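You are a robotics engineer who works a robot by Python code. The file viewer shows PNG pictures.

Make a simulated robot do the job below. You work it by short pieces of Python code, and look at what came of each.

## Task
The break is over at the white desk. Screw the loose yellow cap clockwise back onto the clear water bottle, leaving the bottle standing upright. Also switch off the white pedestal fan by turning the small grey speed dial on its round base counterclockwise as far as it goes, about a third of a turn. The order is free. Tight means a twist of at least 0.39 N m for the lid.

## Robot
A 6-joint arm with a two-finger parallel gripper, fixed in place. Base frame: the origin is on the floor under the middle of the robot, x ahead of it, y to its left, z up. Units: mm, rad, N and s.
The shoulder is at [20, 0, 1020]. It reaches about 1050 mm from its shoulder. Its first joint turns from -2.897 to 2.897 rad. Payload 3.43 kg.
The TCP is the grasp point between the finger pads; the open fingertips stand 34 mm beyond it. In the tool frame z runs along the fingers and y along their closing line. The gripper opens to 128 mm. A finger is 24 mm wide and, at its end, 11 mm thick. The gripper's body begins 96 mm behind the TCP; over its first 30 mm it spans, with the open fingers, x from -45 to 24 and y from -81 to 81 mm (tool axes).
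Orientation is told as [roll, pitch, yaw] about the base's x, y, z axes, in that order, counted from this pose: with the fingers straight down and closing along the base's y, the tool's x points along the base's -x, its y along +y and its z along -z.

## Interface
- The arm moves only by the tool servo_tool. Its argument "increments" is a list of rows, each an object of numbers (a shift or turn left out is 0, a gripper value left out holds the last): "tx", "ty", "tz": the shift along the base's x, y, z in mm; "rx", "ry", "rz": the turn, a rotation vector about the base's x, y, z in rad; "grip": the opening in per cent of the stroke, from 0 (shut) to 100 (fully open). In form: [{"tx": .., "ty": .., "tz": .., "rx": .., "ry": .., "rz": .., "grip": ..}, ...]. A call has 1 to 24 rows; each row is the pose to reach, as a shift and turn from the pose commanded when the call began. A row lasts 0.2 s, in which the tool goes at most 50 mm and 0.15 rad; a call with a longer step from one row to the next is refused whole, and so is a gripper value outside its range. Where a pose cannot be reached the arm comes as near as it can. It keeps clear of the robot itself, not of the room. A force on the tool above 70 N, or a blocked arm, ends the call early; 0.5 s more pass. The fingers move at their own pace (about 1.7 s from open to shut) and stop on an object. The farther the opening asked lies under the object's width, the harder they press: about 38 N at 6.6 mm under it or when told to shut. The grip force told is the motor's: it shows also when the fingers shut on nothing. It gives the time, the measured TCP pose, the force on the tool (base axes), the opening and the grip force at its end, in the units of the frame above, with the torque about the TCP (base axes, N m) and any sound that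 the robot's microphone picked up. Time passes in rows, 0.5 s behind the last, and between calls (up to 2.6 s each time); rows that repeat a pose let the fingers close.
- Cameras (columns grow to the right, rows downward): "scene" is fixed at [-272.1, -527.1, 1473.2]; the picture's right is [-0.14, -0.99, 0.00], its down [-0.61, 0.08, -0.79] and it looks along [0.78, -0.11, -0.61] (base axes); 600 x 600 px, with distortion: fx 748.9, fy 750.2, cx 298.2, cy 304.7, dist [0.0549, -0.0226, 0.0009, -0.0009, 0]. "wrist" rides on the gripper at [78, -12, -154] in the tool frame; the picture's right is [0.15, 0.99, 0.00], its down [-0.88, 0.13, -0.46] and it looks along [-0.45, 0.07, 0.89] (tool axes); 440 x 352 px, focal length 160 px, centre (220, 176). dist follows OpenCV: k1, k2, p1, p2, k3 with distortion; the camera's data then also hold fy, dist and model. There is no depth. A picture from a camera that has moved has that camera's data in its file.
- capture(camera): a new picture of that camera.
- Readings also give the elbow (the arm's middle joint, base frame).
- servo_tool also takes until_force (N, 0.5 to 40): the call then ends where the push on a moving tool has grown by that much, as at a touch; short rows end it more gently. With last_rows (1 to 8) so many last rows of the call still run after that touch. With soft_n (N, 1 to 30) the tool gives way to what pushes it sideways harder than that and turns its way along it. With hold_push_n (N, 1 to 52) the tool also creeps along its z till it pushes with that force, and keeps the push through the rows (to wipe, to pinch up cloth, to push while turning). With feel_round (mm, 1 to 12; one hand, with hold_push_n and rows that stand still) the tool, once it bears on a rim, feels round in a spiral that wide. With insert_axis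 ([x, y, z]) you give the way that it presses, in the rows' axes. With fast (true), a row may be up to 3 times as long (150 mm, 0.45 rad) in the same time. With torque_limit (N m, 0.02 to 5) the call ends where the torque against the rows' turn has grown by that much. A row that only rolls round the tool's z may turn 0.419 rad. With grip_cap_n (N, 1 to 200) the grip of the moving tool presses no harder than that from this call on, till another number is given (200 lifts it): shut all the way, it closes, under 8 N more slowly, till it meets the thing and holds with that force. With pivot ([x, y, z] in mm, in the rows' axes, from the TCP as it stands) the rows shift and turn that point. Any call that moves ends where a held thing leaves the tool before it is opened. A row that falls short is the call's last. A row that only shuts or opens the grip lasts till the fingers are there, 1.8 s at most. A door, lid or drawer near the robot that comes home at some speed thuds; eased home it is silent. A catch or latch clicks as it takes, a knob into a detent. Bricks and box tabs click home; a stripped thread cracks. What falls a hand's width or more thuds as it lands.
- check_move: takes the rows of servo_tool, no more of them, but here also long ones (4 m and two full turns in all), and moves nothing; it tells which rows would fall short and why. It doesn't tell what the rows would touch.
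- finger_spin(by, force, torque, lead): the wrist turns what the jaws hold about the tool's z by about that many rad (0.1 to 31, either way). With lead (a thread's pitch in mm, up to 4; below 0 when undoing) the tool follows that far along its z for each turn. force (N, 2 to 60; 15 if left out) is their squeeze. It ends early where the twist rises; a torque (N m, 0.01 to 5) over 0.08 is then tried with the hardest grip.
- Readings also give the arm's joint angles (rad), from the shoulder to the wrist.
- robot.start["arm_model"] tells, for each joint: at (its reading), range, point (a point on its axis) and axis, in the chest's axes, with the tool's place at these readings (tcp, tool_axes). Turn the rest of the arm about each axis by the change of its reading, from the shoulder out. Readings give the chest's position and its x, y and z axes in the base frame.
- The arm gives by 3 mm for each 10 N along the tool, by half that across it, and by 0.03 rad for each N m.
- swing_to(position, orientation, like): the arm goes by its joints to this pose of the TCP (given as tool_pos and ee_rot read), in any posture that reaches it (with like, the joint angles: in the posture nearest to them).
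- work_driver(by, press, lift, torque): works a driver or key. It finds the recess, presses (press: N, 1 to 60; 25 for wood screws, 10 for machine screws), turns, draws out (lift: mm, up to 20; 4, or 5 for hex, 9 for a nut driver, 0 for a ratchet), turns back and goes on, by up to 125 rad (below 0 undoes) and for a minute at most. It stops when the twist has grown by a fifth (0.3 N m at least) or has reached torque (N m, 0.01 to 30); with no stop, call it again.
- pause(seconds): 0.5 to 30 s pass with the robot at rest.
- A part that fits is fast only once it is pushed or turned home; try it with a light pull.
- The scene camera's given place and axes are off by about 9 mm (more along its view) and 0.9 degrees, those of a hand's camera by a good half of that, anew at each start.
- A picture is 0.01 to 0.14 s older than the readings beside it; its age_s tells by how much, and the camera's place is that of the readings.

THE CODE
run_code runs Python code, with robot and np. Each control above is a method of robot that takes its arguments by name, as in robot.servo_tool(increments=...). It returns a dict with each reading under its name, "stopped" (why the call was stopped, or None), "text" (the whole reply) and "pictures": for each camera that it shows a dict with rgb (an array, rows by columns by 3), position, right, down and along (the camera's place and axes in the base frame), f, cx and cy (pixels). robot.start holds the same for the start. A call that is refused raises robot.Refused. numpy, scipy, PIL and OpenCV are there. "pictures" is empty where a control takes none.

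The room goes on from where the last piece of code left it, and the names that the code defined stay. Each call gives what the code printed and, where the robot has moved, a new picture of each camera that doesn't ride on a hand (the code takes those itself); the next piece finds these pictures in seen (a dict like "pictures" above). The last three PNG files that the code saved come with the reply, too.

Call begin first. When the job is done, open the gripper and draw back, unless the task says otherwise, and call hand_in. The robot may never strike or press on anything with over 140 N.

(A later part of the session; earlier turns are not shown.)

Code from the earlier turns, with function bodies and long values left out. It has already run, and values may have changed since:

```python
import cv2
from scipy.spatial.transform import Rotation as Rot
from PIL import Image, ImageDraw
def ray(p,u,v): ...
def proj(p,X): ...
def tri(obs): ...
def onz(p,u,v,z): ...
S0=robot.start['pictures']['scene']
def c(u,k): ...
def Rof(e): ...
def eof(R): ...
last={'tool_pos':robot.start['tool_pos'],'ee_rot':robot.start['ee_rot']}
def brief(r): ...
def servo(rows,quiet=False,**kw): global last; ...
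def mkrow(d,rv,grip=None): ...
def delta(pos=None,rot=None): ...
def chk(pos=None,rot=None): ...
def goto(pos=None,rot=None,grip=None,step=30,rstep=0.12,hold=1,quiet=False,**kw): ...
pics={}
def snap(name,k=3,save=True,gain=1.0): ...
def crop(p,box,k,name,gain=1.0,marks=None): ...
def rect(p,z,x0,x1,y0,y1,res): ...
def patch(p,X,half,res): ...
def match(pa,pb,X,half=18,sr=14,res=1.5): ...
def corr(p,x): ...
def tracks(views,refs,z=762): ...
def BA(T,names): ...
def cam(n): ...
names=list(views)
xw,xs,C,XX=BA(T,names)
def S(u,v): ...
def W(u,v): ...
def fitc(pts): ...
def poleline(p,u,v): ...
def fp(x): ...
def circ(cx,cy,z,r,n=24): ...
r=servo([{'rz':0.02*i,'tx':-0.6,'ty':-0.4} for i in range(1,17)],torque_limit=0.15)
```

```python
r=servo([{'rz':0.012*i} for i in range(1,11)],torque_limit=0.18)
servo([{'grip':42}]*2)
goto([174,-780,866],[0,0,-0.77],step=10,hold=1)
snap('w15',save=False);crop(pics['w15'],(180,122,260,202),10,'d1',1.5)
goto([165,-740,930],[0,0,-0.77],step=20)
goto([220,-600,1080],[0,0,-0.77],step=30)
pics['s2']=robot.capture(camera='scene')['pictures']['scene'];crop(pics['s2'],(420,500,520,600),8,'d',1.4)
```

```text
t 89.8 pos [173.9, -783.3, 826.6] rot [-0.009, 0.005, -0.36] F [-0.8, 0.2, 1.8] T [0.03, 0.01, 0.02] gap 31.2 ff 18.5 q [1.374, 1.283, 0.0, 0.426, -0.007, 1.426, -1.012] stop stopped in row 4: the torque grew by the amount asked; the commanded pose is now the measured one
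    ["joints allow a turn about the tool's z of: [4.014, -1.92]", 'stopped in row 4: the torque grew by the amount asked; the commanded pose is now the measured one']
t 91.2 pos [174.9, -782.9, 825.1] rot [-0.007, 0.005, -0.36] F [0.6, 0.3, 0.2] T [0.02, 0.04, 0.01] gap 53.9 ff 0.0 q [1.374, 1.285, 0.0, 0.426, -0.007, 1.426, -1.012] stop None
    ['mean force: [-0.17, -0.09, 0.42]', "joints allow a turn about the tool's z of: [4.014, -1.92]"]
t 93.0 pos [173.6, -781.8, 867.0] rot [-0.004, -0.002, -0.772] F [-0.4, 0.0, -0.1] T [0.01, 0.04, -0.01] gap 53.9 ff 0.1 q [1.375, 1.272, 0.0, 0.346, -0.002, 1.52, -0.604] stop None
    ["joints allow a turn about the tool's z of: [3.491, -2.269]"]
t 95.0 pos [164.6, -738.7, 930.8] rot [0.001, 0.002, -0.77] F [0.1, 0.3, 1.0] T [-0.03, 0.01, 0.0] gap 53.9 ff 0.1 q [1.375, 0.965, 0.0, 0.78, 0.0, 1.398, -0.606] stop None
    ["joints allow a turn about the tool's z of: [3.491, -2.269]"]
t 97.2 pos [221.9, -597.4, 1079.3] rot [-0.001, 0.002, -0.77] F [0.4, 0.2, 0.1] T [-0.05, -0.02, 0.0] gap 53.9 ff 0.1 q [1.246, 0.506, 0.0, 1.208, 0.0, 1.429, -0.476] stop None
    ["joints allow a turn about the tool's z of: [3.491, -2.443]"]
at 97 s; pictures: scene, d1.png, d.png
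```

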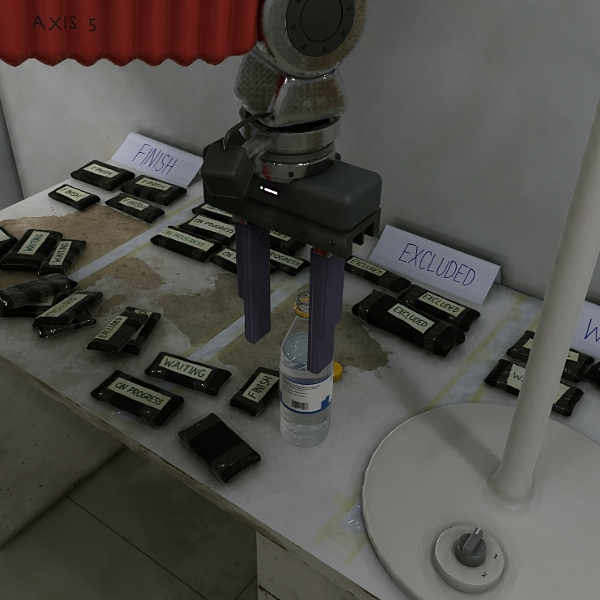

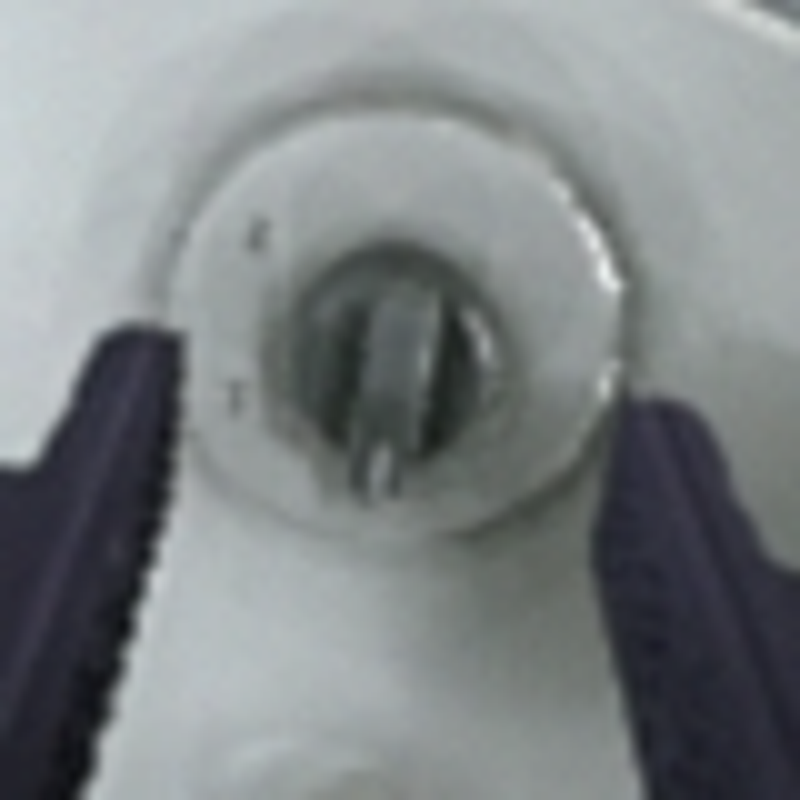

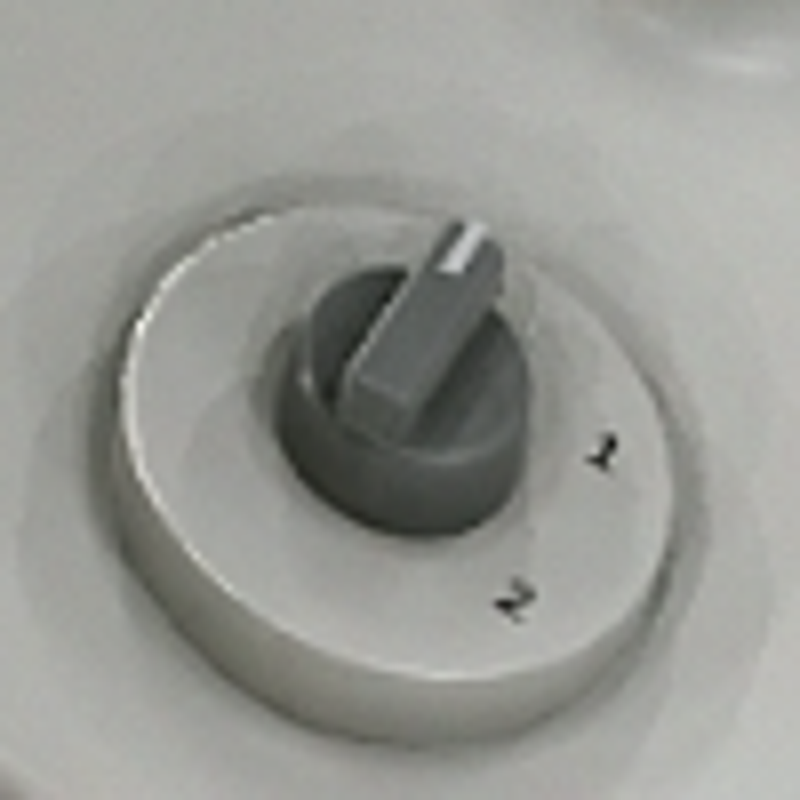

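```python
crop(S0,(270,280,360,400),10,'b',1.5)
m=rect(C['w4'],750,150,750,-950,-350,0.6)
im=Image.fromarray(np.clip(m*1.5,0,255).astype(np.uint8));d=ImageDraw.Draw(im)
for x in range(200,750,50): d.line([0,(750-x)/.6,1000,(750-x)/.6],fill=(255,255,0) if x%100==0 else (120,120,0));d.text((2,(750-x)/.6),str(x),fill=(255,0,0))
for y in range(-900,-350,50): d.line([(-350-y)/.6,0,(-350-y)/.6,1000],fill=(255,255,0) if y%100==0 else (120,120,0));d.text(((-350-y)/.6,2),str(y),fill=(255,0,0))
a=np.linspace(-1.5,0,200);d.line([((-350-800*np.sin(t))/.6,(750-20-800*np.cos(t))/.6) for t in a],fill=(255,0,0))
im.save('map.png')
def boxpts(x0,x1,y0,y1,z0,z1,n=8):
    P=[]
    for t in np.linspace(0,1,n):
        for a in (0,1):
            for b in (0,1):
                P+=[[x0+(x1-x0)*t,[y0,y1][a],[z0,z1][b]],[[x0,x1][a],y0+(y1-y0)*t,[z0,z1][b]],[[x0,x1][a],[y0,y1][b],z0+(z1-z0)*t]]
    return np.array(P)
def toW(P,pos=None,rot=None):
    return P@Rof(last['ee_rot'] if rot is None else rot).T+np.array(last['tool_pos'] if pos is None else pos)
H=np.r_[boxpts(-45,24,-72,72,-150,-96,20),boxpts(62,100,-32,10,-185,-145,10),circ(0,0,-175,36),boxpts(-12,12,27,38,0,34,5)]
crop(cam('s2'),(170,0,410,380),4,'h',1.6,proj(cam('s2'),toW(H)))
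```

```text
at 97 s; pictures: b.png, map.png, h.png
```

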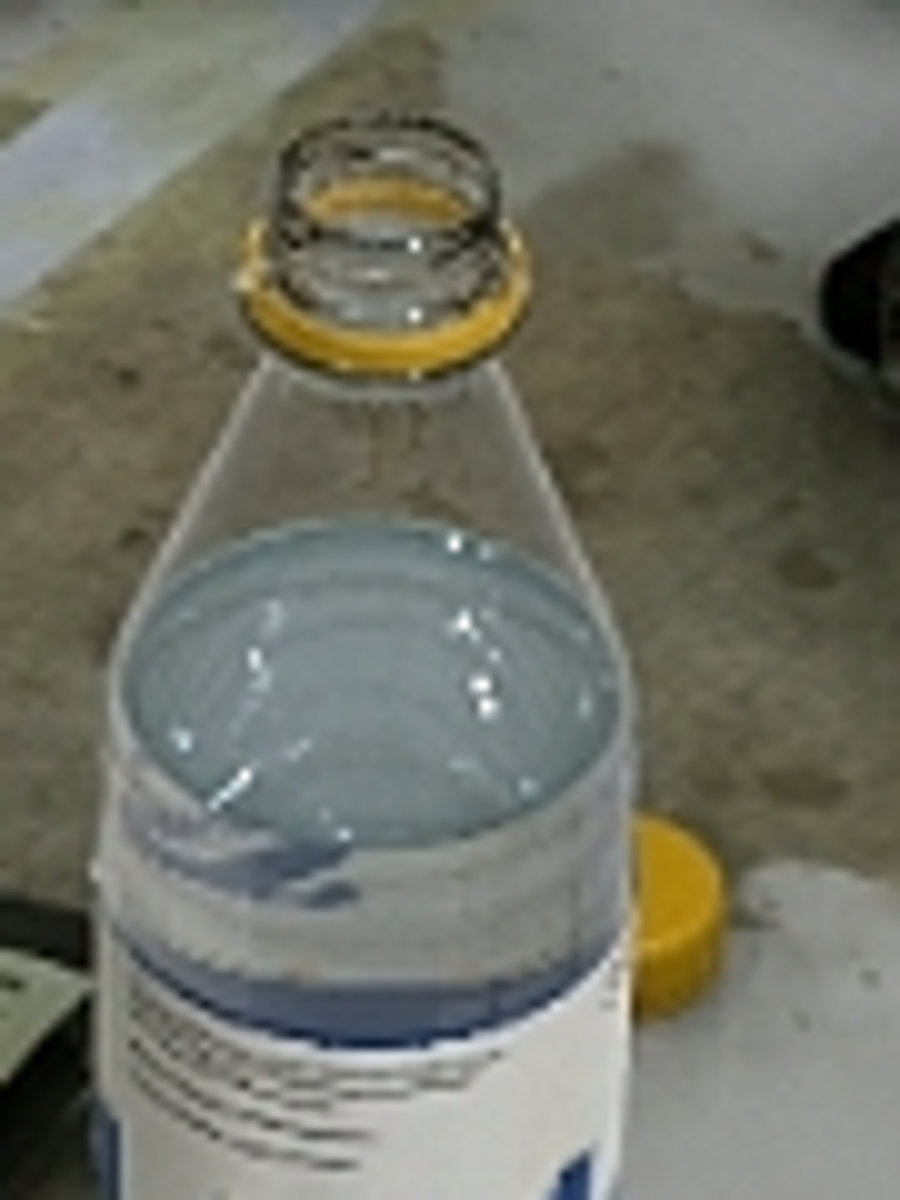

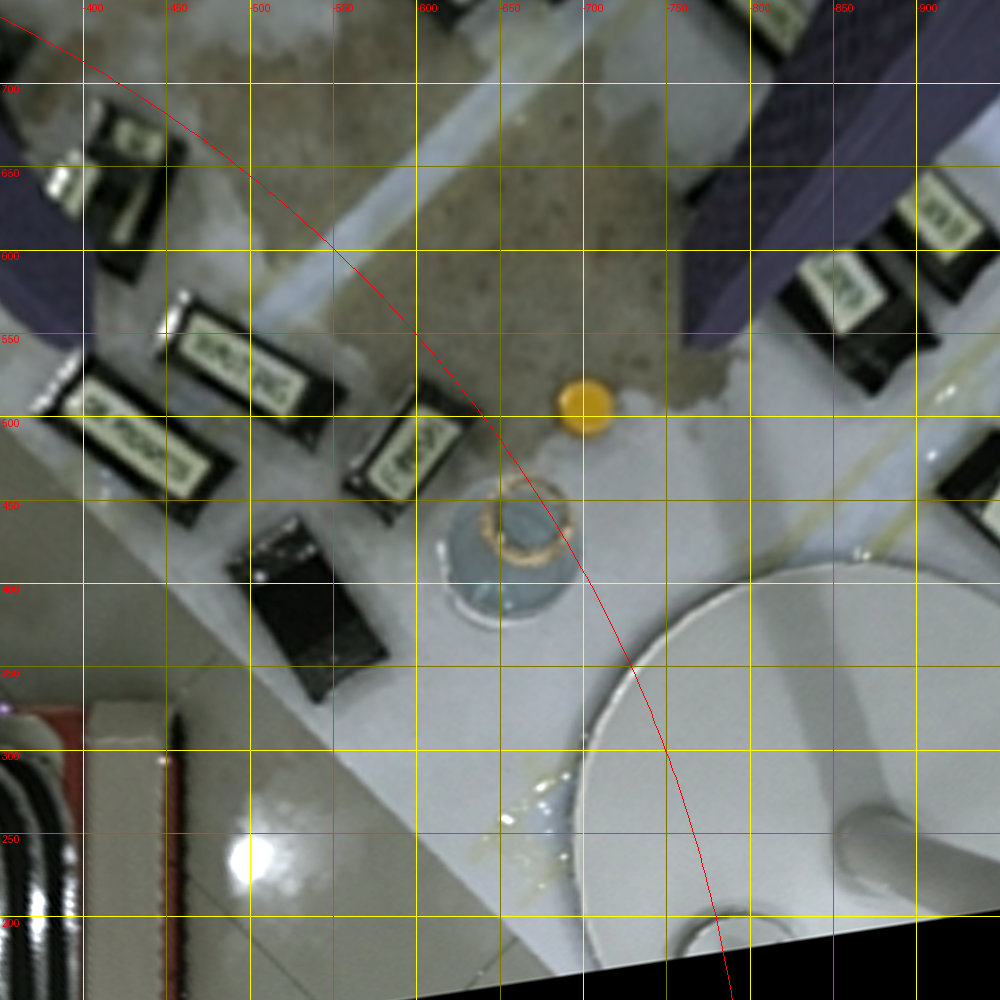

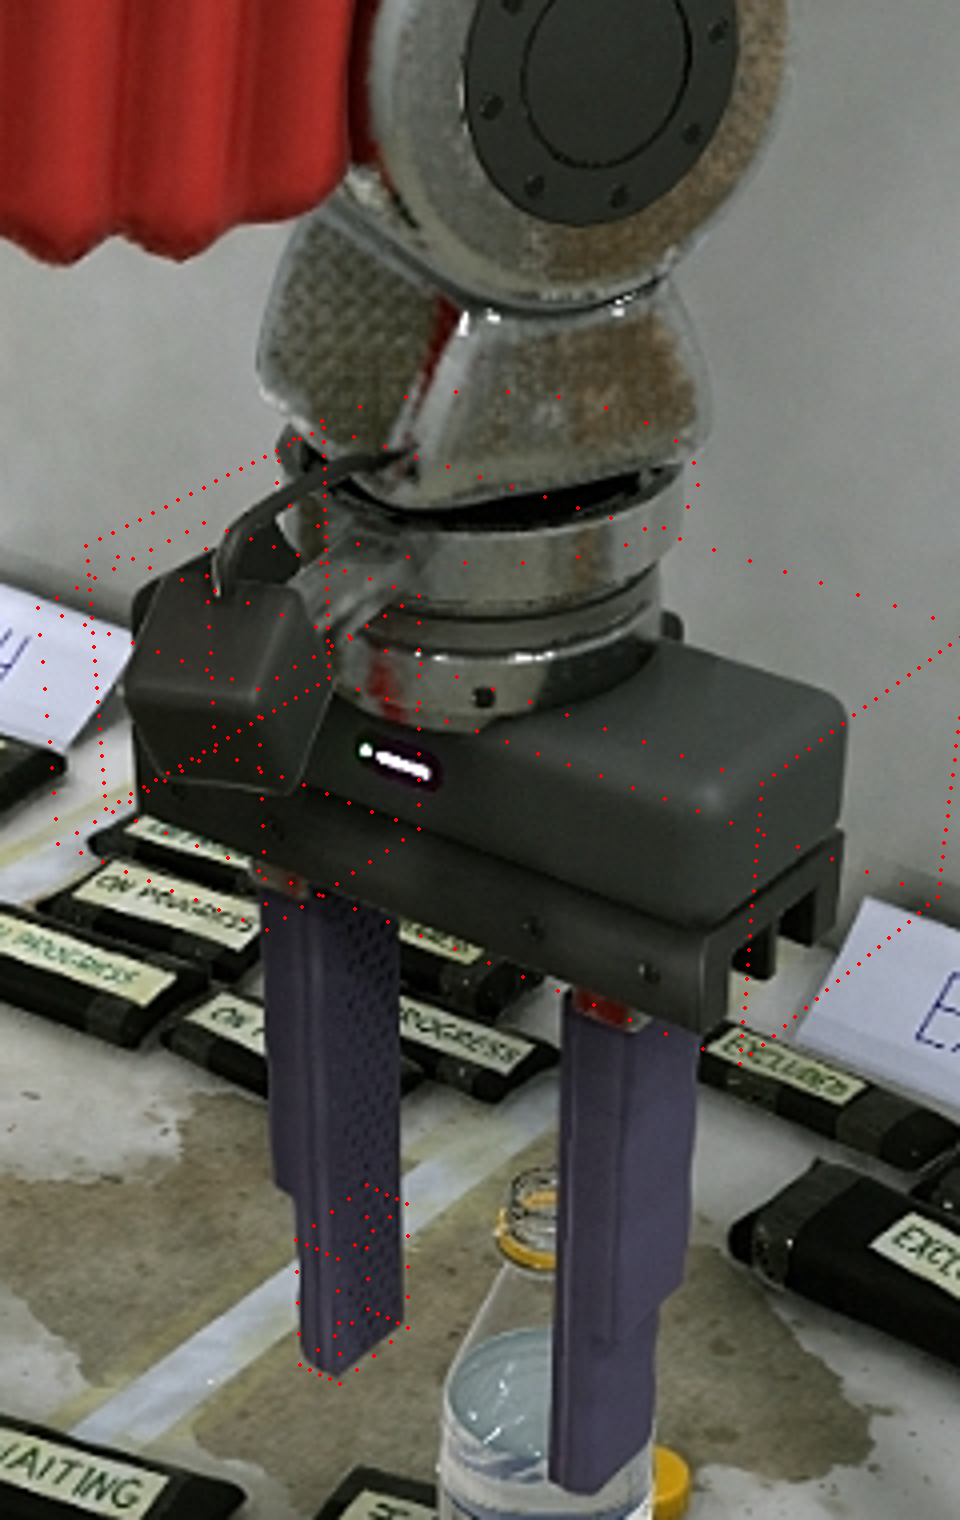

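```python
B=np.array([402.3,-646.2])
def fill(x0,x1,y0,y1,z0,z1,s=6):
    g=[np.linspace(a,b,int(np.ceil((b-a)/s))+1) for a,b in((x0,x1),(y0,y1),(z0,z1))]
    return np.stack(np.meshgrid(*g),-1).reshape(-1,3)
parts={'body':fill(-25,25,-70,70,-143,-96),'bulge':fill(-46,-24,-25,25,-150,-105),'cam':np.r_[fill(62,102,-28,4,-183,-146),fill(30,70,-22,5,-200,-155)],
'flange':np.vstack([circ(0,0,z,37 if z>-185 else 47) for z in range(-225,-140,6)]),'fing':np.r_[fill(-12,12,15,45,-96,34),fill(-12,12,-45,-15,-96,34)]}
zz=np.arange(747,968,2.);rr=np.interp(zz,[747,890,940,941,968],[32,32,15,17,17])
def dB(P):
    r=np.hypot(P[:,0]-B[0],P[:,1]-B[1])
    return np.sqrt(np.maximum(r[:,None]-rr,0)**2+(P[:,2:3]-zz)**2).min()
SH=np.array([19.6,-0.7,1018.9])
def clear(pos,R):
    out={k:round(dB(v@R.T+pos)) for k,v in parts.items()}
    w=pos-251*R[:,2];v=w-SH;L=np.linalg.norm(v)
    out['L']=round(L)
    if L>803: return out
    h=np.array([v[0],v[1],0]);h/=np.linalg.norm(h);n=np.cross([0,0,1],h);u=v/L;up=np.cross(u,n)
    e=SH+v/2+up*np.sqrt(402**2-L*L/4);f=(e-w)/np.linalg.norm(e-w)
    Bf=np.stack([f,n,np.cross(f,n)],1)
    out['arm']=round(dB(fill(0,300,-46,46,-46,46,12)@Bf.T+w))
    out['wrist']=round(np.min([dB(w[None])-62]))
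    return out
def tiltR(dirdeg,tilt,camtoward=True):
    a=np.radians(dirdeg);yaw=a-np.pi if camtoward else a
    ax=np.array([-np.sin(a),np.cos(a),0])
    return Rot.from_rotvec(ax*np.radians(tilt)).as_matrix()@Rof([0,0,yaw])
CAP=np.array([503,-700,753.])
for dd in (60,75,90,100,110,125,140):
    for tl in (13,20,30,40):
        for ct in (True,False):
            R=tiltR(dd,tl,ct);o=clear(CAP-R[:,2]*29,R)
            if o['L']<=800 and min(o.values())>12: print(dd,tl,ct,o)
```

```text
60 40 True {'body': 47, 'bulge': 73, 'cam': 140, 'flange': 97, 'fing': 37, 'L': 792, 'arm': 135, 'wrist': 137}
60 40 False {'body': 47, 'bulge': 108, 'cam': 100, 'flange': 97, 'fing': 37, 'L': 792, 'arm': 135, 'wrist': 137}
75 40 True {'body': 22, 'bulge': 58, 'cam': 114, 'flange': 73, 'fing': 34, 'L': 748, 'arm': 117, 'wrist': 111}
75 40 False {'body': 22, 'bulge': 85, 'cam': 89, 'flange': 73, 'fing': 34, 'L': 748, 'arm': 117, 'wrist': 111}
at 97 s; pictures: none, as the robot has not moved
```

```python
for dd,tl in [(110,11),(120,11),(130,11),(140,11),(150,12),(170,15),(55,45),(55,50),(60,38),(60,45),(65,35),(65,45),(50,55)]:
    for ct in (True,False):
        R=tiltR(dd,tl,ct);pos=CAP-R[:,2]*29;print(dd,tl,ct,clear(pos,R),'lowest',{k:round((v@R.T+pos)[:,2].min()) for k,v in parts.items() if k!='fing'})
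```

```text
110 11 True {'body': 2, 'bulge': 65, 'cam': 24, 'flange': 23, 'fing': 26, 'L': 799, 'arm': 19, 'wrist': 27} lowest {'body': 871, 'bulge': 889, 'cam': 905, 'flange': 913}
110 11 False {'body': 2, 'bulge': 21, 'cam': 85, 'flange': 23, 'fing': 26, 'L': 799, 'arm': 19, 'wrist': 27} lowest {'body': 871, 'bulge': 876, 'cam': 937, 'flange': 913}
120 11 True {'body': 13, 'bulge': 68, 'cam': 7, 'flange': 18, 'fing': 31, 'L': 797, 'arm': 19, 'wrist': 22} lowest {'body': 871, 'bulge': 889, 'cam': 905, 'flange': 913}
120 11 False {'body': 13, 'bulge': 11, 'cam': 84, 'flange': 18, 'fing': 31, 'L': 797, 'arm': 19, 'wrist': 22} lowest {'body': 871, 'bulge': 876, 'cam': 937, 'flange': 913}
130 11 True {'body': 22, 'bulge': 72, 'cam': 0, 'flange': 13, 'fing': 38, 'L': 797, 'arm': 18, 'wrist': 17} lowest {'body': 871, 'bulge': 889, 'cam': 905, 'flange': 913}
130 11 False {'body': 22, 'bulge': 5, 'cam': 84, 'flange': 13, 'fing': 38, 'L': 797, 'arm': 18, 'wrist': 17} lowest {'body': 871, 'bulge': 876, 'cam': 937, 'flange': 913}
140 11 True {'body': 27, 'bulge': 76, 'cam': 0, 'flange': 9, 'fing': 44, 'L': 799, 'arm': 18, 'wrist': 14} lowest {'body': 871, 'bulge': 889, 'cam': 905, 'flange': 913}
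140 11 False {'body': 27, 'bulge': 6, 'cam': 84, 'flange': 9, 'fing': 44, 'L': 799, 'arm': 18, 'wrist': 14} lowest {'body': 871, 'bulge': 876, 'cam': 937, 'flange': 913}
150 12 True {'body': 27, 'bulge': 76, 'cam': 0, 'flange': 4, 'fing': 45, 'L': 798, 'arm': 17, 'wrist': 9} lowest {'body': 870, 'bulge': 889, 'cam': 903, 'flange': 912}
150 12 False {'body': 27, 'bulge': 6, 'cam': 81, 'flange': 4, 'fing': 45, 'L': 798, 'arm': 17, 'wrist': 9} lowest {'body': 870, 'bulge': 875, 'cam': 937, 'flange': 912}
170 15 True {'body': 14, 'bulge': 63, 'cam': 4, 'flange': 0, 'fing': 33, 'L': 801, 'arm': 14, 'wrist': 4} lowest {'body': 867, 'bulge': 889, 'cam': 896, 'flange': 908}
170 15 False {'body': 14, 'bulge': 0, 'cam': 64, 'flange': 0, 'fing': 33, 'L': 801, 'arm': 14, 'wrist': 4} lowest {'body': 867, 'bulge': 871, 'cam': 938, 'flange': 908}
55 45 True {'body': 63, 'bulge': 84, 'cam': 157, 'flange': 113, 'fing': 36, 'L': 806} lowest {'body': 824, 'bulge': 865, 'cam': 805, 'flange': 847}
55 45 False {'body': 63, 'bulge': 121, 'cam': 109, 'flange': 113, 'fing': 36, 'L': 806} lowest {'body': 824, 'bulge': 815, 'cam': 904, 'flange': 847}
55 50 True {'body': 71, 'bulge': 92, 'cam': 164, 'flange': 122, 'fing': 36, 'L': 806} lowest {'body': 814, 'bulge': 858, 'cam': 787, 'flange': 834}
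55 50 False {'body': 71, 'bulge': 127, 'cam': 116, 'flange': 122, 'fing': 36, 'L': 806} lowest {'body': 814, 'bulge': 804, 'cam': 894, 'flange': 834}
60 38 True {'body': 43, 'bulge': 70, 'cam': 136, 'flange': 93, 'fing': 37, 'L': 793, 'arm': 130, 'wrist': 131} lowest {'body': 836, 'bulge': 873, 'cam': 828, 'flange': 864}
60 38 False {'body': 43, 'bulge': 106, 'cam': 97, 'flange': 93, 'fing': 37, 'L': 793, 'arm': 130, 'wrist': 131} lowest {'body': 836, 'bulge': 830, 'cam': 916, 'flange': 864}
60 45 True {'body': 55, 'bulge': 79, 'cam': 148, 'flange': 105, 'fing': 37, 'L': 789, 'arm': 147, 'wrist': 147} lowest {'body': 824, 'bulge': 865, 'cam': 805, 'flange': 847}
60 45 False {'body': 55, 'bulge': 114, 'cam': 105, 'flange': 105, 'fing': 37, 'L': 789, 'arm': 147, 'wrist': 147} lowest {'body': 824, 'bulge': 815, 'cam': 904, 'flange': 847}
65 35 True {'body': 31, 'bulge': 63, 'cam': 122, 'flange': 81, 'fing': 37, 'L': 782, 'arm': 119, 'wrist': 114} lowest {'body': 841, 'bulge': 877, 'cam': 838, 'flange': 871}
65 35 False {'body': 31, 'bulge': 95, 'cam': 94, 'flange': 81, 'fing': 37, 'L': 782, 'arm': 119, 'wrist': 114} lowest {'body': 841, 'bulge': 836, 'cam': 921, 'flange': 871}
65 45 True {'body': 46, 'bulge': 73, 'cam': 140, 'flange': 98, 'fing': 37, 'L': 772, 'arm': 142, 'wrist': 139} lowest {'body': 824, 'bulge': 865, 'cam': 805, 'flange': 847}
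65 45 False {'body': 46, 'bulge': 106, 'cam': 101, 'flange': 98, 'fing': 37, 'L': 772, 'arm': 142, 'wrist': 139} lowest {'body': 824, 'bulge': 815, 'cam': 904, 'flange': 847}
50 55 True {'body': 87, 'bulge': 106, 'cam': 179, 'flange': 139, 'fing': 36, 'L': 827} lowest {'body': 804, 'bulge': 850, 'cam': 770, 'flange': 820}
50 55 False {'body': 87, 'bulge': 139, 'cam': 129, 'flange': 139, 'fing': 36, 'L': 827} lowest {'body': 804, 'bulge': 792, 'cam': 883, 'flange': 820}
at 97 s; pictures: none, as the robot has not moved
```

```python
Rg=tiltR(62,40,False);eg=eof(Rg);print(eg)
goto([400,-450,1080],[0,0,0.2],grip=45)
goto([540,-480,980],[0,0,1.08])
hov=CAP-Rg[:,2]*170;print(hov,clear(hov,Rg))
chk(hov,eg)
```

```text
[-0.     0.698  1.082]
t 99.6 pos [397.5, -450.9, 1080.2] rot [0.005, 0.0, 0.207] F [0.7, -0.3, 0.2] T [-0.05, 0.01, 0.01] gap 57.9 ff 0.0 q [0.874, 0.387, 0.0, 1.384, 0.003, 1.374, -1.08] stop None
    ["joints allow a turn about the tool's z of: [4.014, -1.92]"]
t 101.8 pos [541.9, -482.2, 978.6] rot [0.002, -0.007, 1.078] F [0.0, 0.1, 0.2] T [0.0, 0.01, 0.03] gap 57.9 ff 0.1 q [0.749, 0.784, 0.0, 0.995, 0.005, 1.365, -1.827] stop None
    ["joints allow a turn about the tool's z of: [4.712, -1.047]"]
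[ 554.301 -603.517  883.228] {'body': 141, 'bulge': 191, 'cam': 176, 'flange': 188, 'fing': 72, 'L': 767, 'arm': 235, 'wrist': 235}
every row is in reach
at 102 s; pictures: scene
```

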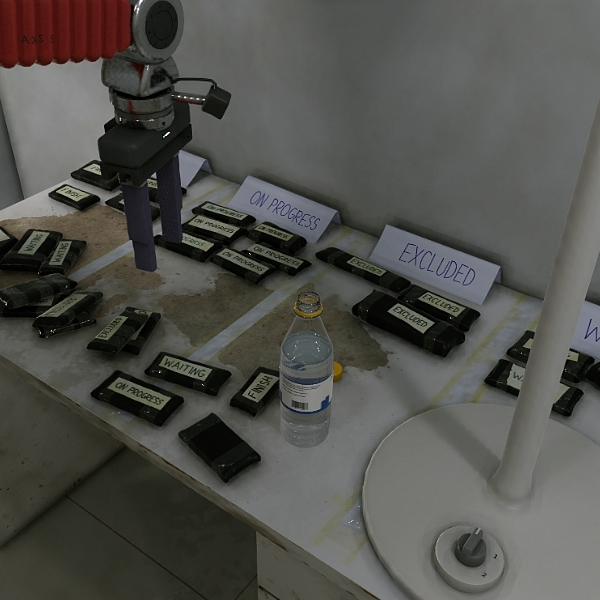

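```python
goto(hov,eg,step=20,rstep=0.08);snap('w16',save=False)
goto(CAP-Rg[:,2]*85,eg,step=12,hold=2);snap('w17',gain=1.3)
```

```text
t 104.0 pos [552.5, -604.4, 884.7] rot [-0.009, 0.699, 1.076] F [-0.3, 0.2, -0.6] T [0.01, -0.02, -0.02] gap 57.9 ff 0.0 q [0.649, 1.079, 0.0, 0.831, -0.747, 1.21, -1.459] stop None
    ["joints allow a turn about the tool's z of: [4.363, -1.396]"]
t 106.1 pos [531.5, -649.1, 817.5] rot [0.002, 0.702, 1.083] F [-0.8, 0.3, -1.1] T [0.02, -0.02, 0.0] gap 57.9 ff 0.1 q [0.712, 1.216, 0.0, 0.731, -0.764, 1.147, -1.48] stop None
    ['mean force: [0.17, -0.22, 0.08]', "joints allow a turn about the tool's z of: [4.363, -1.396]"]
at 106 s; pictures: scene, w17.png
```

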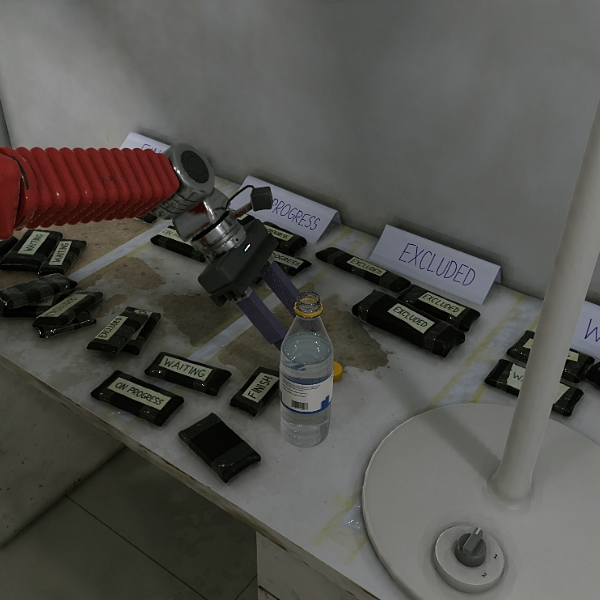

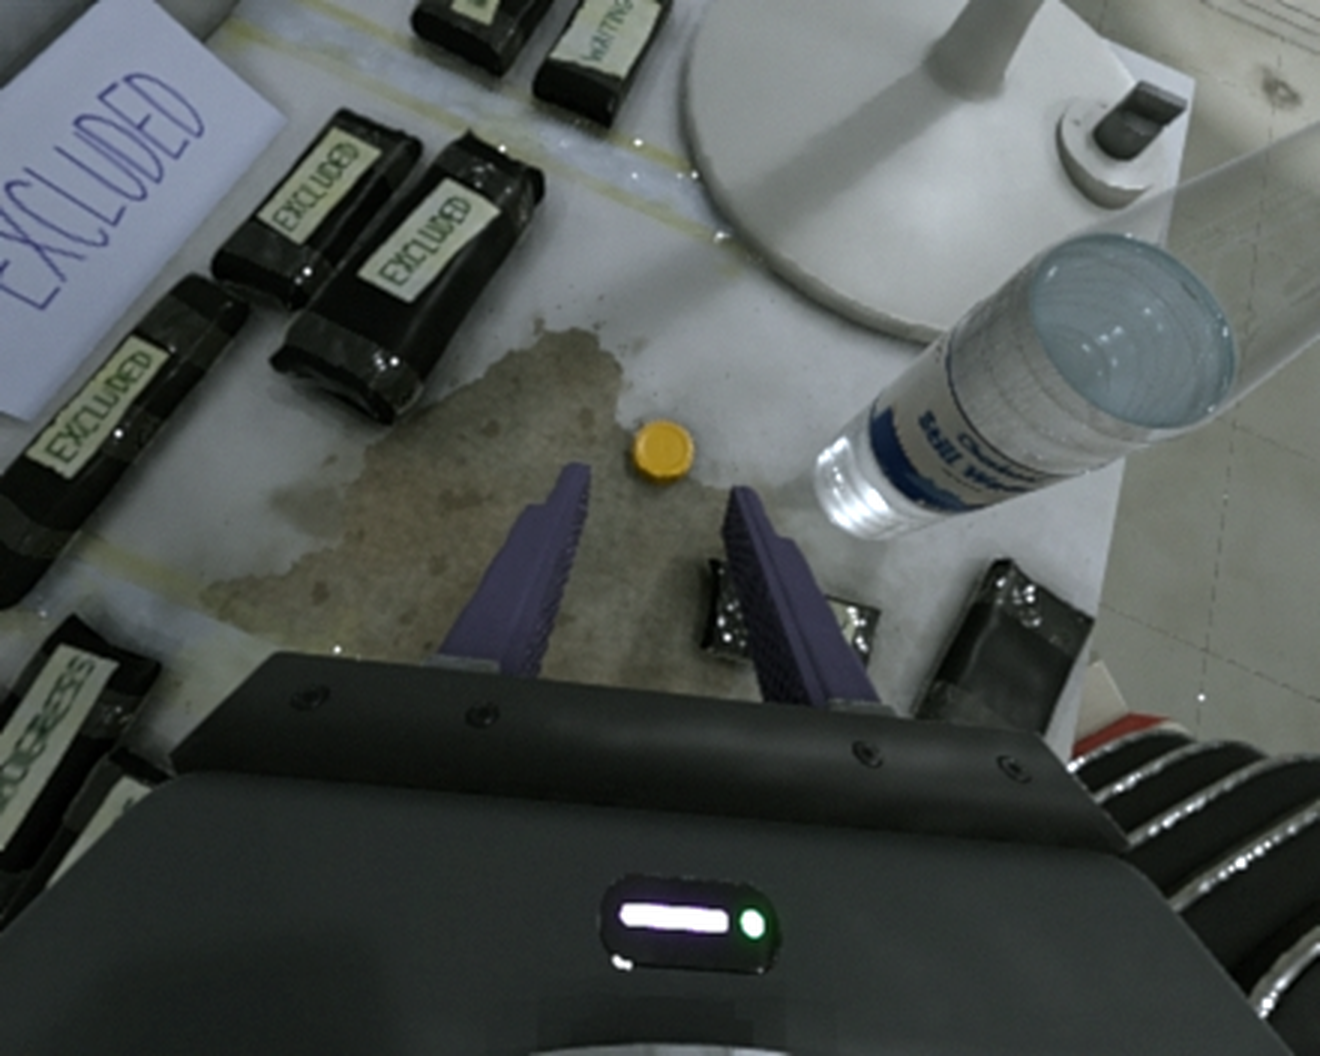

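```python
def yellow(p,uv,h=18):
    u0,v0=int(uv[0])-h,int(uv[1])-h
    im=p['rgb'][v0:v0+2*h+1,u0:u0+2*h+1].astype(float)
    y=(im[...,0]+im[...,1])/2-im[...,2];y=y/(im.sum(2)/3+20)
    m=np.clip((y-0.3*y.max())/(0.3*y.max()),0,1)
    n,lab=cv2.connectedComponents((m>0).astype(np.uint8));m*=lab==lab[h,h]
    V,U=np.mgrid[:2*h+1,:2*h+1]
    return u0+(U*m).sum()/m.sum(),v0+(V*m).sum()/m.sum(),m.sum()
obs=[]
for k in ['w2','w3','w4','w5','w6','w7','w10','w16','w17']:
    p=cam(k);u,v,A=yellow(p,proj(p,[503,-700,755])[0]);obs.append((p,u,v));print(k,round(u,1),round(v,1),round(A),proj(p,[503,-700,755])[0])
print(tri(obs));print(tri(obs[-3:]))
names=names+['w16','w17','w10']
views={k:cam(k) for k in names}
T=tracks(views,['w4','w6','w7','w9'])+tracks(views,['w16','w17'],z=748)
xw2,xs2,C,XX=BA(T,names)
sel=(XX[:,2]<753);print(np.sort(XX[sel,2]).round(1))
p=cam('w17');X=tri(obs)[0]
crop(p,(200,130,242,172),20,'d',1.3,proj(p,np.r_[circ(X[0],X[1],X[2]+6.5,15.5),circ(X[0],X[1],X[2]-6.5,15.5)]))
```

```text
w2 259.8 169.6 40 [259.836 169.229]
w3 329.5 195.7 68 [329.715 195.452]
w4 186.2 143.0 84 [185.824 142.315]
w5 186.7 143.1 85 [186.387 143.101]
w6 210.3 184.5 65 [210.015 184.56 ]
w7 269.9 156.2 84 [269.263 156.094]
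w10 396.6 177.8 298 [394.906 177.435]
w16 218.9 139.6 188 [218.31  138.853]
w17 220.1 150.9 327 [220.17  150.191]
(array([ 503.501, -698.642,  756.795]), [0.2, 0.3, 1.0, 1.0, 0.6, 1.2, 0.8, 1.3, 0.5])
(array([ 503.54 , -698.474,  756.701]), [1.0, 1.1, 0.4])
wrist [ 1.833 -3.37  -4.475] [-3.045  2.919 -0.9  ] sd [0.456 0.446 0.581] [0.789 0.795 0.978]
scene [-3.96   2.713 20.733] [11.883 20.601 -7.061] cost 347.0278663622069 1562 med 0.30658794014009216
[748.8 748.8 748.8 748.9 749.  749.4 749.5 749.5 749.6 749.8 749.9 750.
 750.  750.3 750.5 750.5 750.6 750.7 751.  751.  751.  751.8 751.9 752.5
 752.5 752.8 752.9]
at 106 s; pictures: d.png
```

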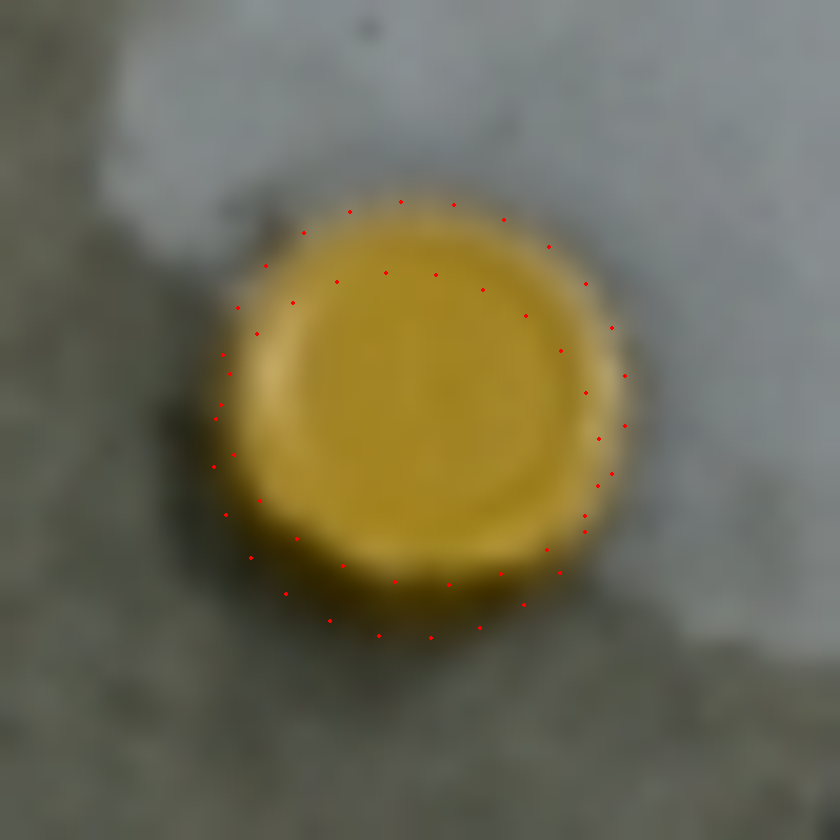

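```python
xw=(xw+xw2)/2;xs=(xs+xs2)/2
fwd=np.array([np.cos(np.radians(242)),np.sin(np.radians(242)),0])
G=np.array([503.5,-698.5,785.3])-13*fwd;print(G,clear(G,Rg))
goto(G+[0,0,9],eg,step=8,hold=2,until_force=4)
snap('w18',save=False);crop(pics['w18'],(180,122,260,202),10,'d1',1.3,proj(cam('w18'),np.r_[circ(503.5,-698.5,763,15.5)]))
goto(G+[0,0,-4],eg,step=1,hold=1,until_force=2.5)
```

```text
[ 509.603 -687.022  785.3  ] {'body': 40, 'bulge': 102, 'cam': 97, 'flange': 92, 'fing': 37, 'L': 786, 'arm': 133, 'wrist': 131}
t 108.8 pos [507.8, -688.8, 793.0] rot [0.006, 0.693, 1.086] F [-0.3, -0.1, -0.7] T [0.01, -0.03, 0.0] gap 57.9 ff 0.2 q [0.77, 1.299, 0.0, 0.621, -0.749, 1.131, -1.552] stop None
    ['mean force: [-0.33, -0.04, 0.16]', "joints allow a turn about the tool's z of: [4.538, -1.396]"]
t 112.0 pos [510.4, -685.0, 783.1] rot [-0.006, 0.701, 1.077] F [-0.7, 0.0, 1.5] T [0.01, 0.11, -0.01] gap 57.9 ff 0.1 q [0.764, 1.304, 0.0, 0.641, -0.764, 1.11, -1.52] stop stopped in row 13: the force on the tool changed by as much as was asked; the commanded pose now lies on the row's line, as far along as the tool got
    ["joints allow a turn about the tool's z of: [4.538, -1.396]", "stopped in row 13: the force on the tool changed by as much as was asked; the commanded pose now lies on the row's line, as far along as the tool got"]
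at 112 s; pictures: scene, d1.png
```

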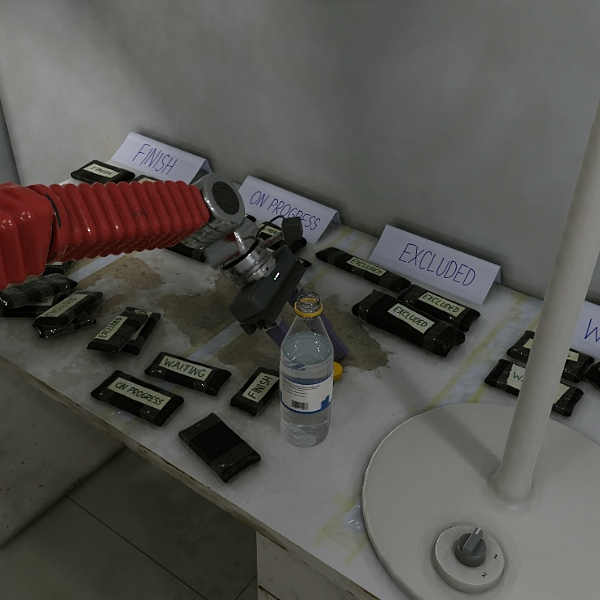

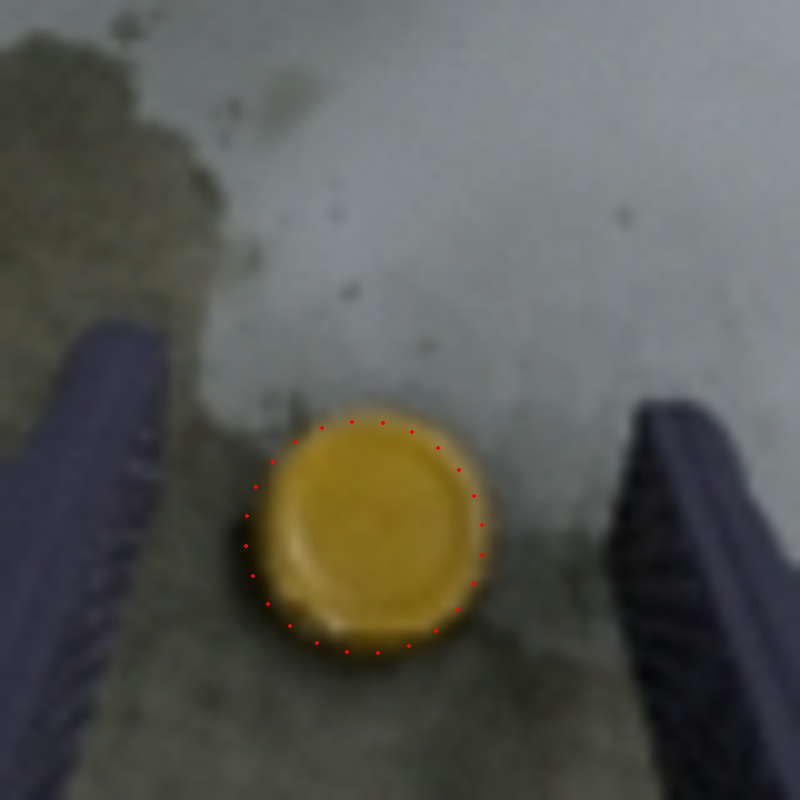

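```python
servo([mkrow(fwd*2+[0,0,1.4],[0,0,0])]*3)
snap('w19',save=False);p=cam('w19')
Hp=np.r_[[[x,y,34] for x in (-12,0,12) for y in (-29,29)]]
crop(p,(180,132,260,212),10,'d1',1.5,proj(p,toW(Hp)))
u,v,A=yellow(p,proj(p,[503,-700,757])[0]);X=onz(p,u,v,757);print(X,(X-np.array(last['tool_pos']))@Rof(last['ee_rot']),(X-np.array(last['tool_pos']))@fwd)
```

```text
t 112.6 pos [509.0, -688.0, 783.2] rot [-0.007, 0.7, 1.076] F [0.3, 1.1, -0.4] T [0.01, 0.01, 0.0] gap 57.9 ff 0.0 q [0.768, 1.304, 0.0, 0.639, -0.763, 1.108, -1.522] stop None
    ['mean force: [0.13, -0.11, -0.08]', "joints allow a turn about the tool's z of: [4.538, -1.396]"]
[ 501.31 -698.37  757.  ] [-7.105  2.041 28.257] 12.76633131490321
at 113 s; pictures: scene, d1.png
```

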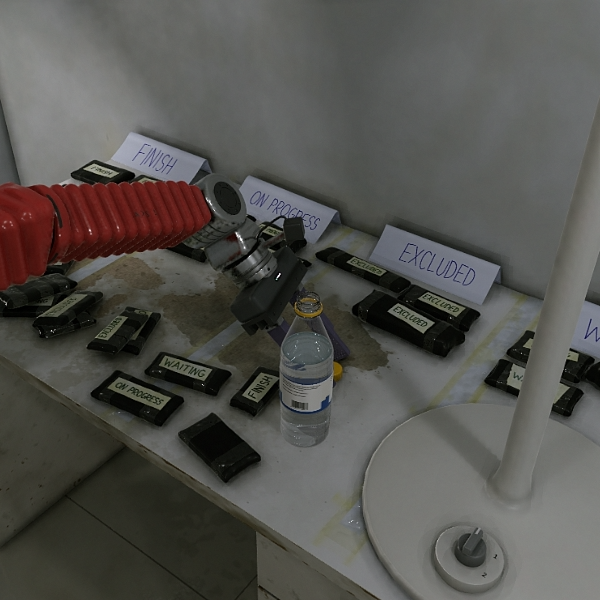

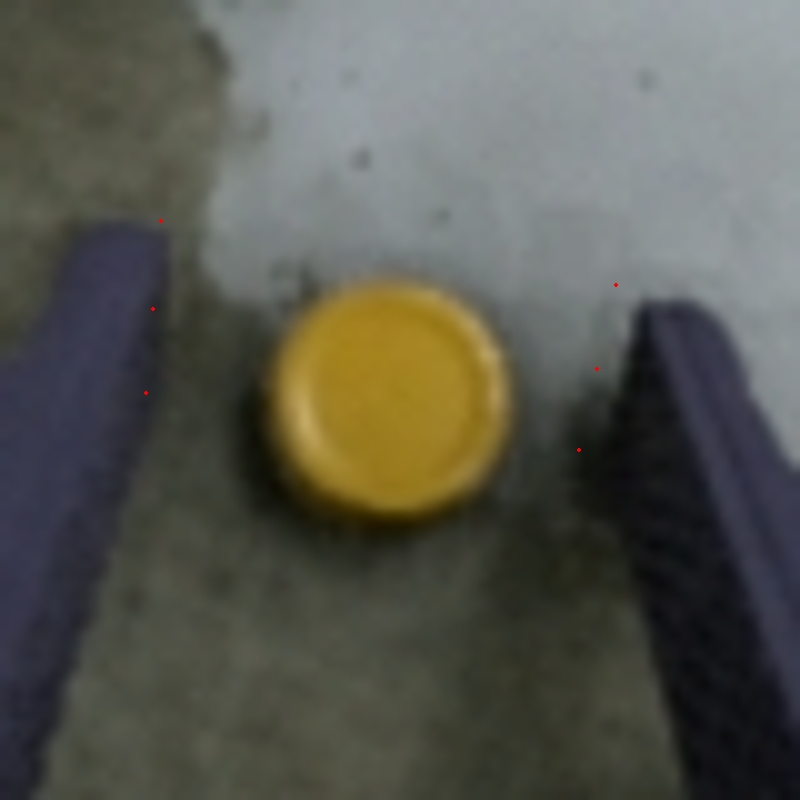

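```python
servo([{'grip':0}]*4,grip_cap_n=15)
servo([{'tz':3*i} for i in range(1,6)]+[{'tz':15}])
snap('w20',save=False);crop(pics['w20'],(180,132,260,212),10,'d1',1.5)
```

```text
t 115.4 pos [509.6, -688.1, 784.9] rot [-0.006, 0.703, 1.076] F [0.4, 0.4, 0.2] T [0.0, -0.03, -0.01] gap 31.0 ff 13.7 q [0.768, 1.304, 0.0, 0.639, -0.764, 1.11, -1.524] stop None
    ['mean force: [0.19, 0.11, 0.04]', "joints allow a turn about the tool's z of: [4.538, -1.396]"]
t 116.8 pos [510.0, -688.3, 799.7] rot [-0.006, 0.703, 1.076] F [-0.2, 0.2, -0.6] T [0.03, 0.0, 0.02] gap 31.0 ff 13.6 q [0.768, 1.286, 0.0, 0.634, -0.756, 1.127, -1.541] stop None
    ["joints allow a turn about the tool's z of: [4.538, -1.396]"]
at 117 s; pictures: scene, d1.png
```

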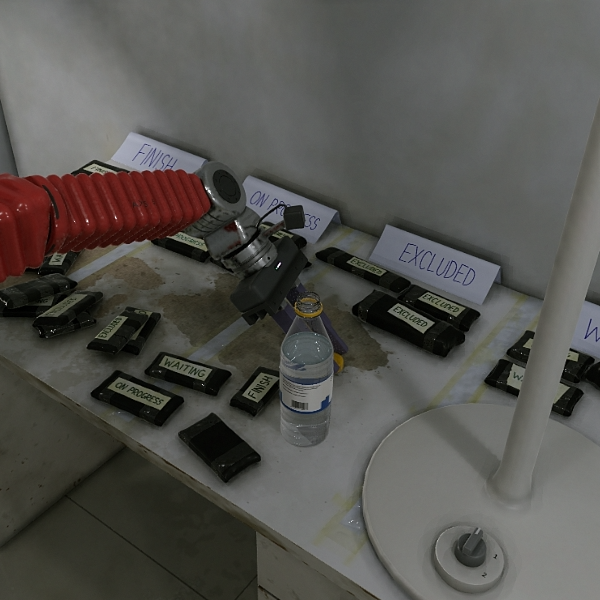

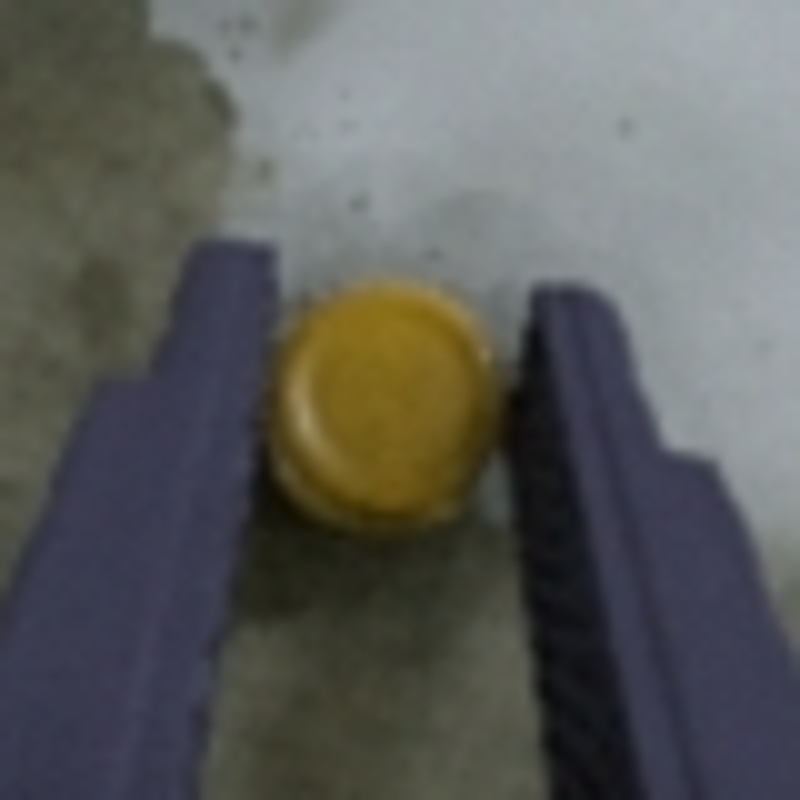

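```python
P2=np.array([565,-574,0.]);G2=P2-13*fwd
goto([525,-670,815],step=10,hold=0)
goto([G2[0],G2[1],815],step=15)
goto([G2[0],G2[1],790],eg,step=6,hold=1,until_force=3)
goto([G2[0],G2[1],781],eg,step=0.8,hold=1,until_force=2.5)
```

```text
t 117.8 pos [525.0, -668.2, 815.2] rot [-0.006, 0.703, 1.076] F [-0.8, 0.4, 0.2] T [0.04, 0.03, 0.0] gap 31.0 ff 14.1 q [0.737, 1.255, 0.0, 0.658, -0.754, 1.15, -1.522] stop None
    ["joints allow a turn about the tool's z of: [4.538, -1.396]"]
t 119.9 pos [572.0, -562.1, 813.4] rot [-0.006, 0.703, 1.076] F [-0.1, 0.5, 0.3] T [-0.01, 0.01, 0.01] gap 31.0 ff 14.4 q [0.588, 1.129, 0.0, 0.909, -0.777, 1.155, -1.319] stop None
    ["joints allow a turn about the tool's z of: [4.189, -1.571]"]
t 121.5 pos [569.2, -562.9, 791.5] rot [-0.002, 0.693, 1.08] F [0.3, -0.8, -0.4] T [0.02, 0.03, 0.03] gap 31.0 ff 14.1 q [0.595, 1.159, 0.0, 0.911, -0.778, 1.131, -1.307] stop None
    ["joints allow a turn about the tool's z of: [4.189, -1.571]"]
t 124.8 pos [570.9, -562.9, 784.5] rot [-0.005, 0.704, 1.078] F [0.9, -0.5, 2.5] T [0.01, -0.04, 0.04] gap 31.0 ff 13.7 q [0.592, 1.176, 0.0, 0.897, -0.791, 1.129, -1.295] stop stopped in row 14: the force on the tool changed by as much as was asked; the commanded pose now lies on the row's line, as far along as the tool got
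    ["joints allow a turn about the tool's z of: [4.189, -1.571]", "stopped in row 14: the force on the tool changed by as much as was asked; the commanded pose now lies on the row's line, as far along as the tool got"]
at 125 s; pictures: scene
```

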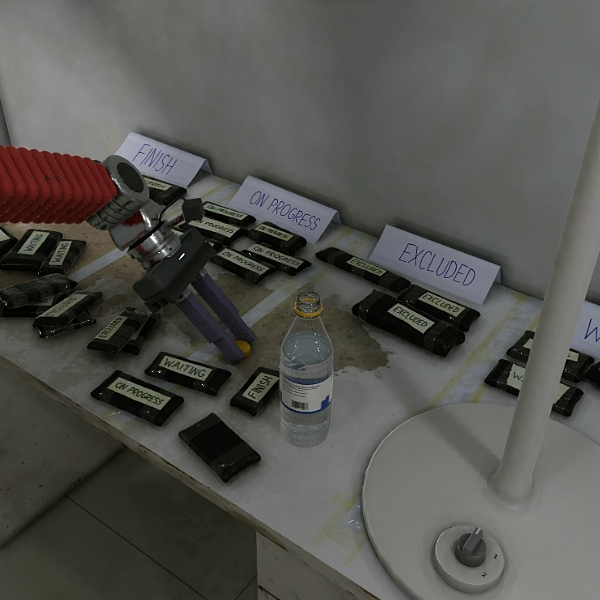

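```python
servo([{'grip':42}]*2)
goto(np.array(last['tool_pos'])+[0,0,35],step=8,hold=0)
goto([565,-574,835],[0,0,1.08],step=10,rstep=0.08)
snap('w21',save=False)
goto([565,-574,815],[0,0,-0.1],step=10,hold=2)
snap('w22',gain=1.3);pics['s3']=robot.capture(camera='scene')['pictures']['scene']
for k in ('w21','w22'):
    p=cam(k);u,v,A=yellow(p,proj(p,[565,-574,757])[0]);print(onz(p,u,v,757))
```

```text
t 125.9 pos [570.4, -562.5, 784.0] rot [-0.003, 0.702, 1.078] F [1.2, 0.9, 2.1] T [0.02, 0.0, 0.01] gap 53.9 ff 0.0 q [0.592, 1.175, 0.0, 0.901, -0.791, 1.127, -1.293] stop None
    ['mean force: [0.62, -0.38, 1.86]', "joints allow a turn about the tool's z of: [4.189, -1.571]"]
t 127.3 pos [570.5, -563.6, 819.9] rot [-0.005, 0.702, 1.078] F [0.1, 0.7, -0.1] T [0.0, 0.0, 0.01] gap 53.8 ff 0.0 q [0.592, 1.124, 0.0, 0.909, -0.777, 1.157, -1.326] stop None
    ["joints allow a turn about the tool's z of: [4.189, -1.571]"]
t 129.5 pos [564.9, -574.5, 834.2] rot [0.003, -0.002, 1.089] F [-0.1, 0.5, 0.2] T [-0.02, 0.0, 0.02] gap 53.8 ff 0.1 q [0.813, 1.236, 0.0, 0.499, 0.002, 1.41, -1.902] stop None
    ["joints allow a turn about the tool's z of: [4.887, -1.047]"]
t 131.9 pos [565.5, -574.5, 813.3] rot [-0.002, 0.004, -0.105] F [0.0, 0.5, 0.1] T [-0.02, 0.01, -0.04] gap 53.8 ff 0.1 q [0.81, 1.244, 0.0, 0.532, -0.003, 1.367, -0.703] stop None
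    ['mean force: [0.14, -0.05, -0.52]', "joints allow a turn about the tool's z of: [3.665, -2.269]"]
[ 563.315 -576.263  757.   ]
[ 563.298 -576.391  757.   ]
at 132 s; pictures: scene, w22.png
```

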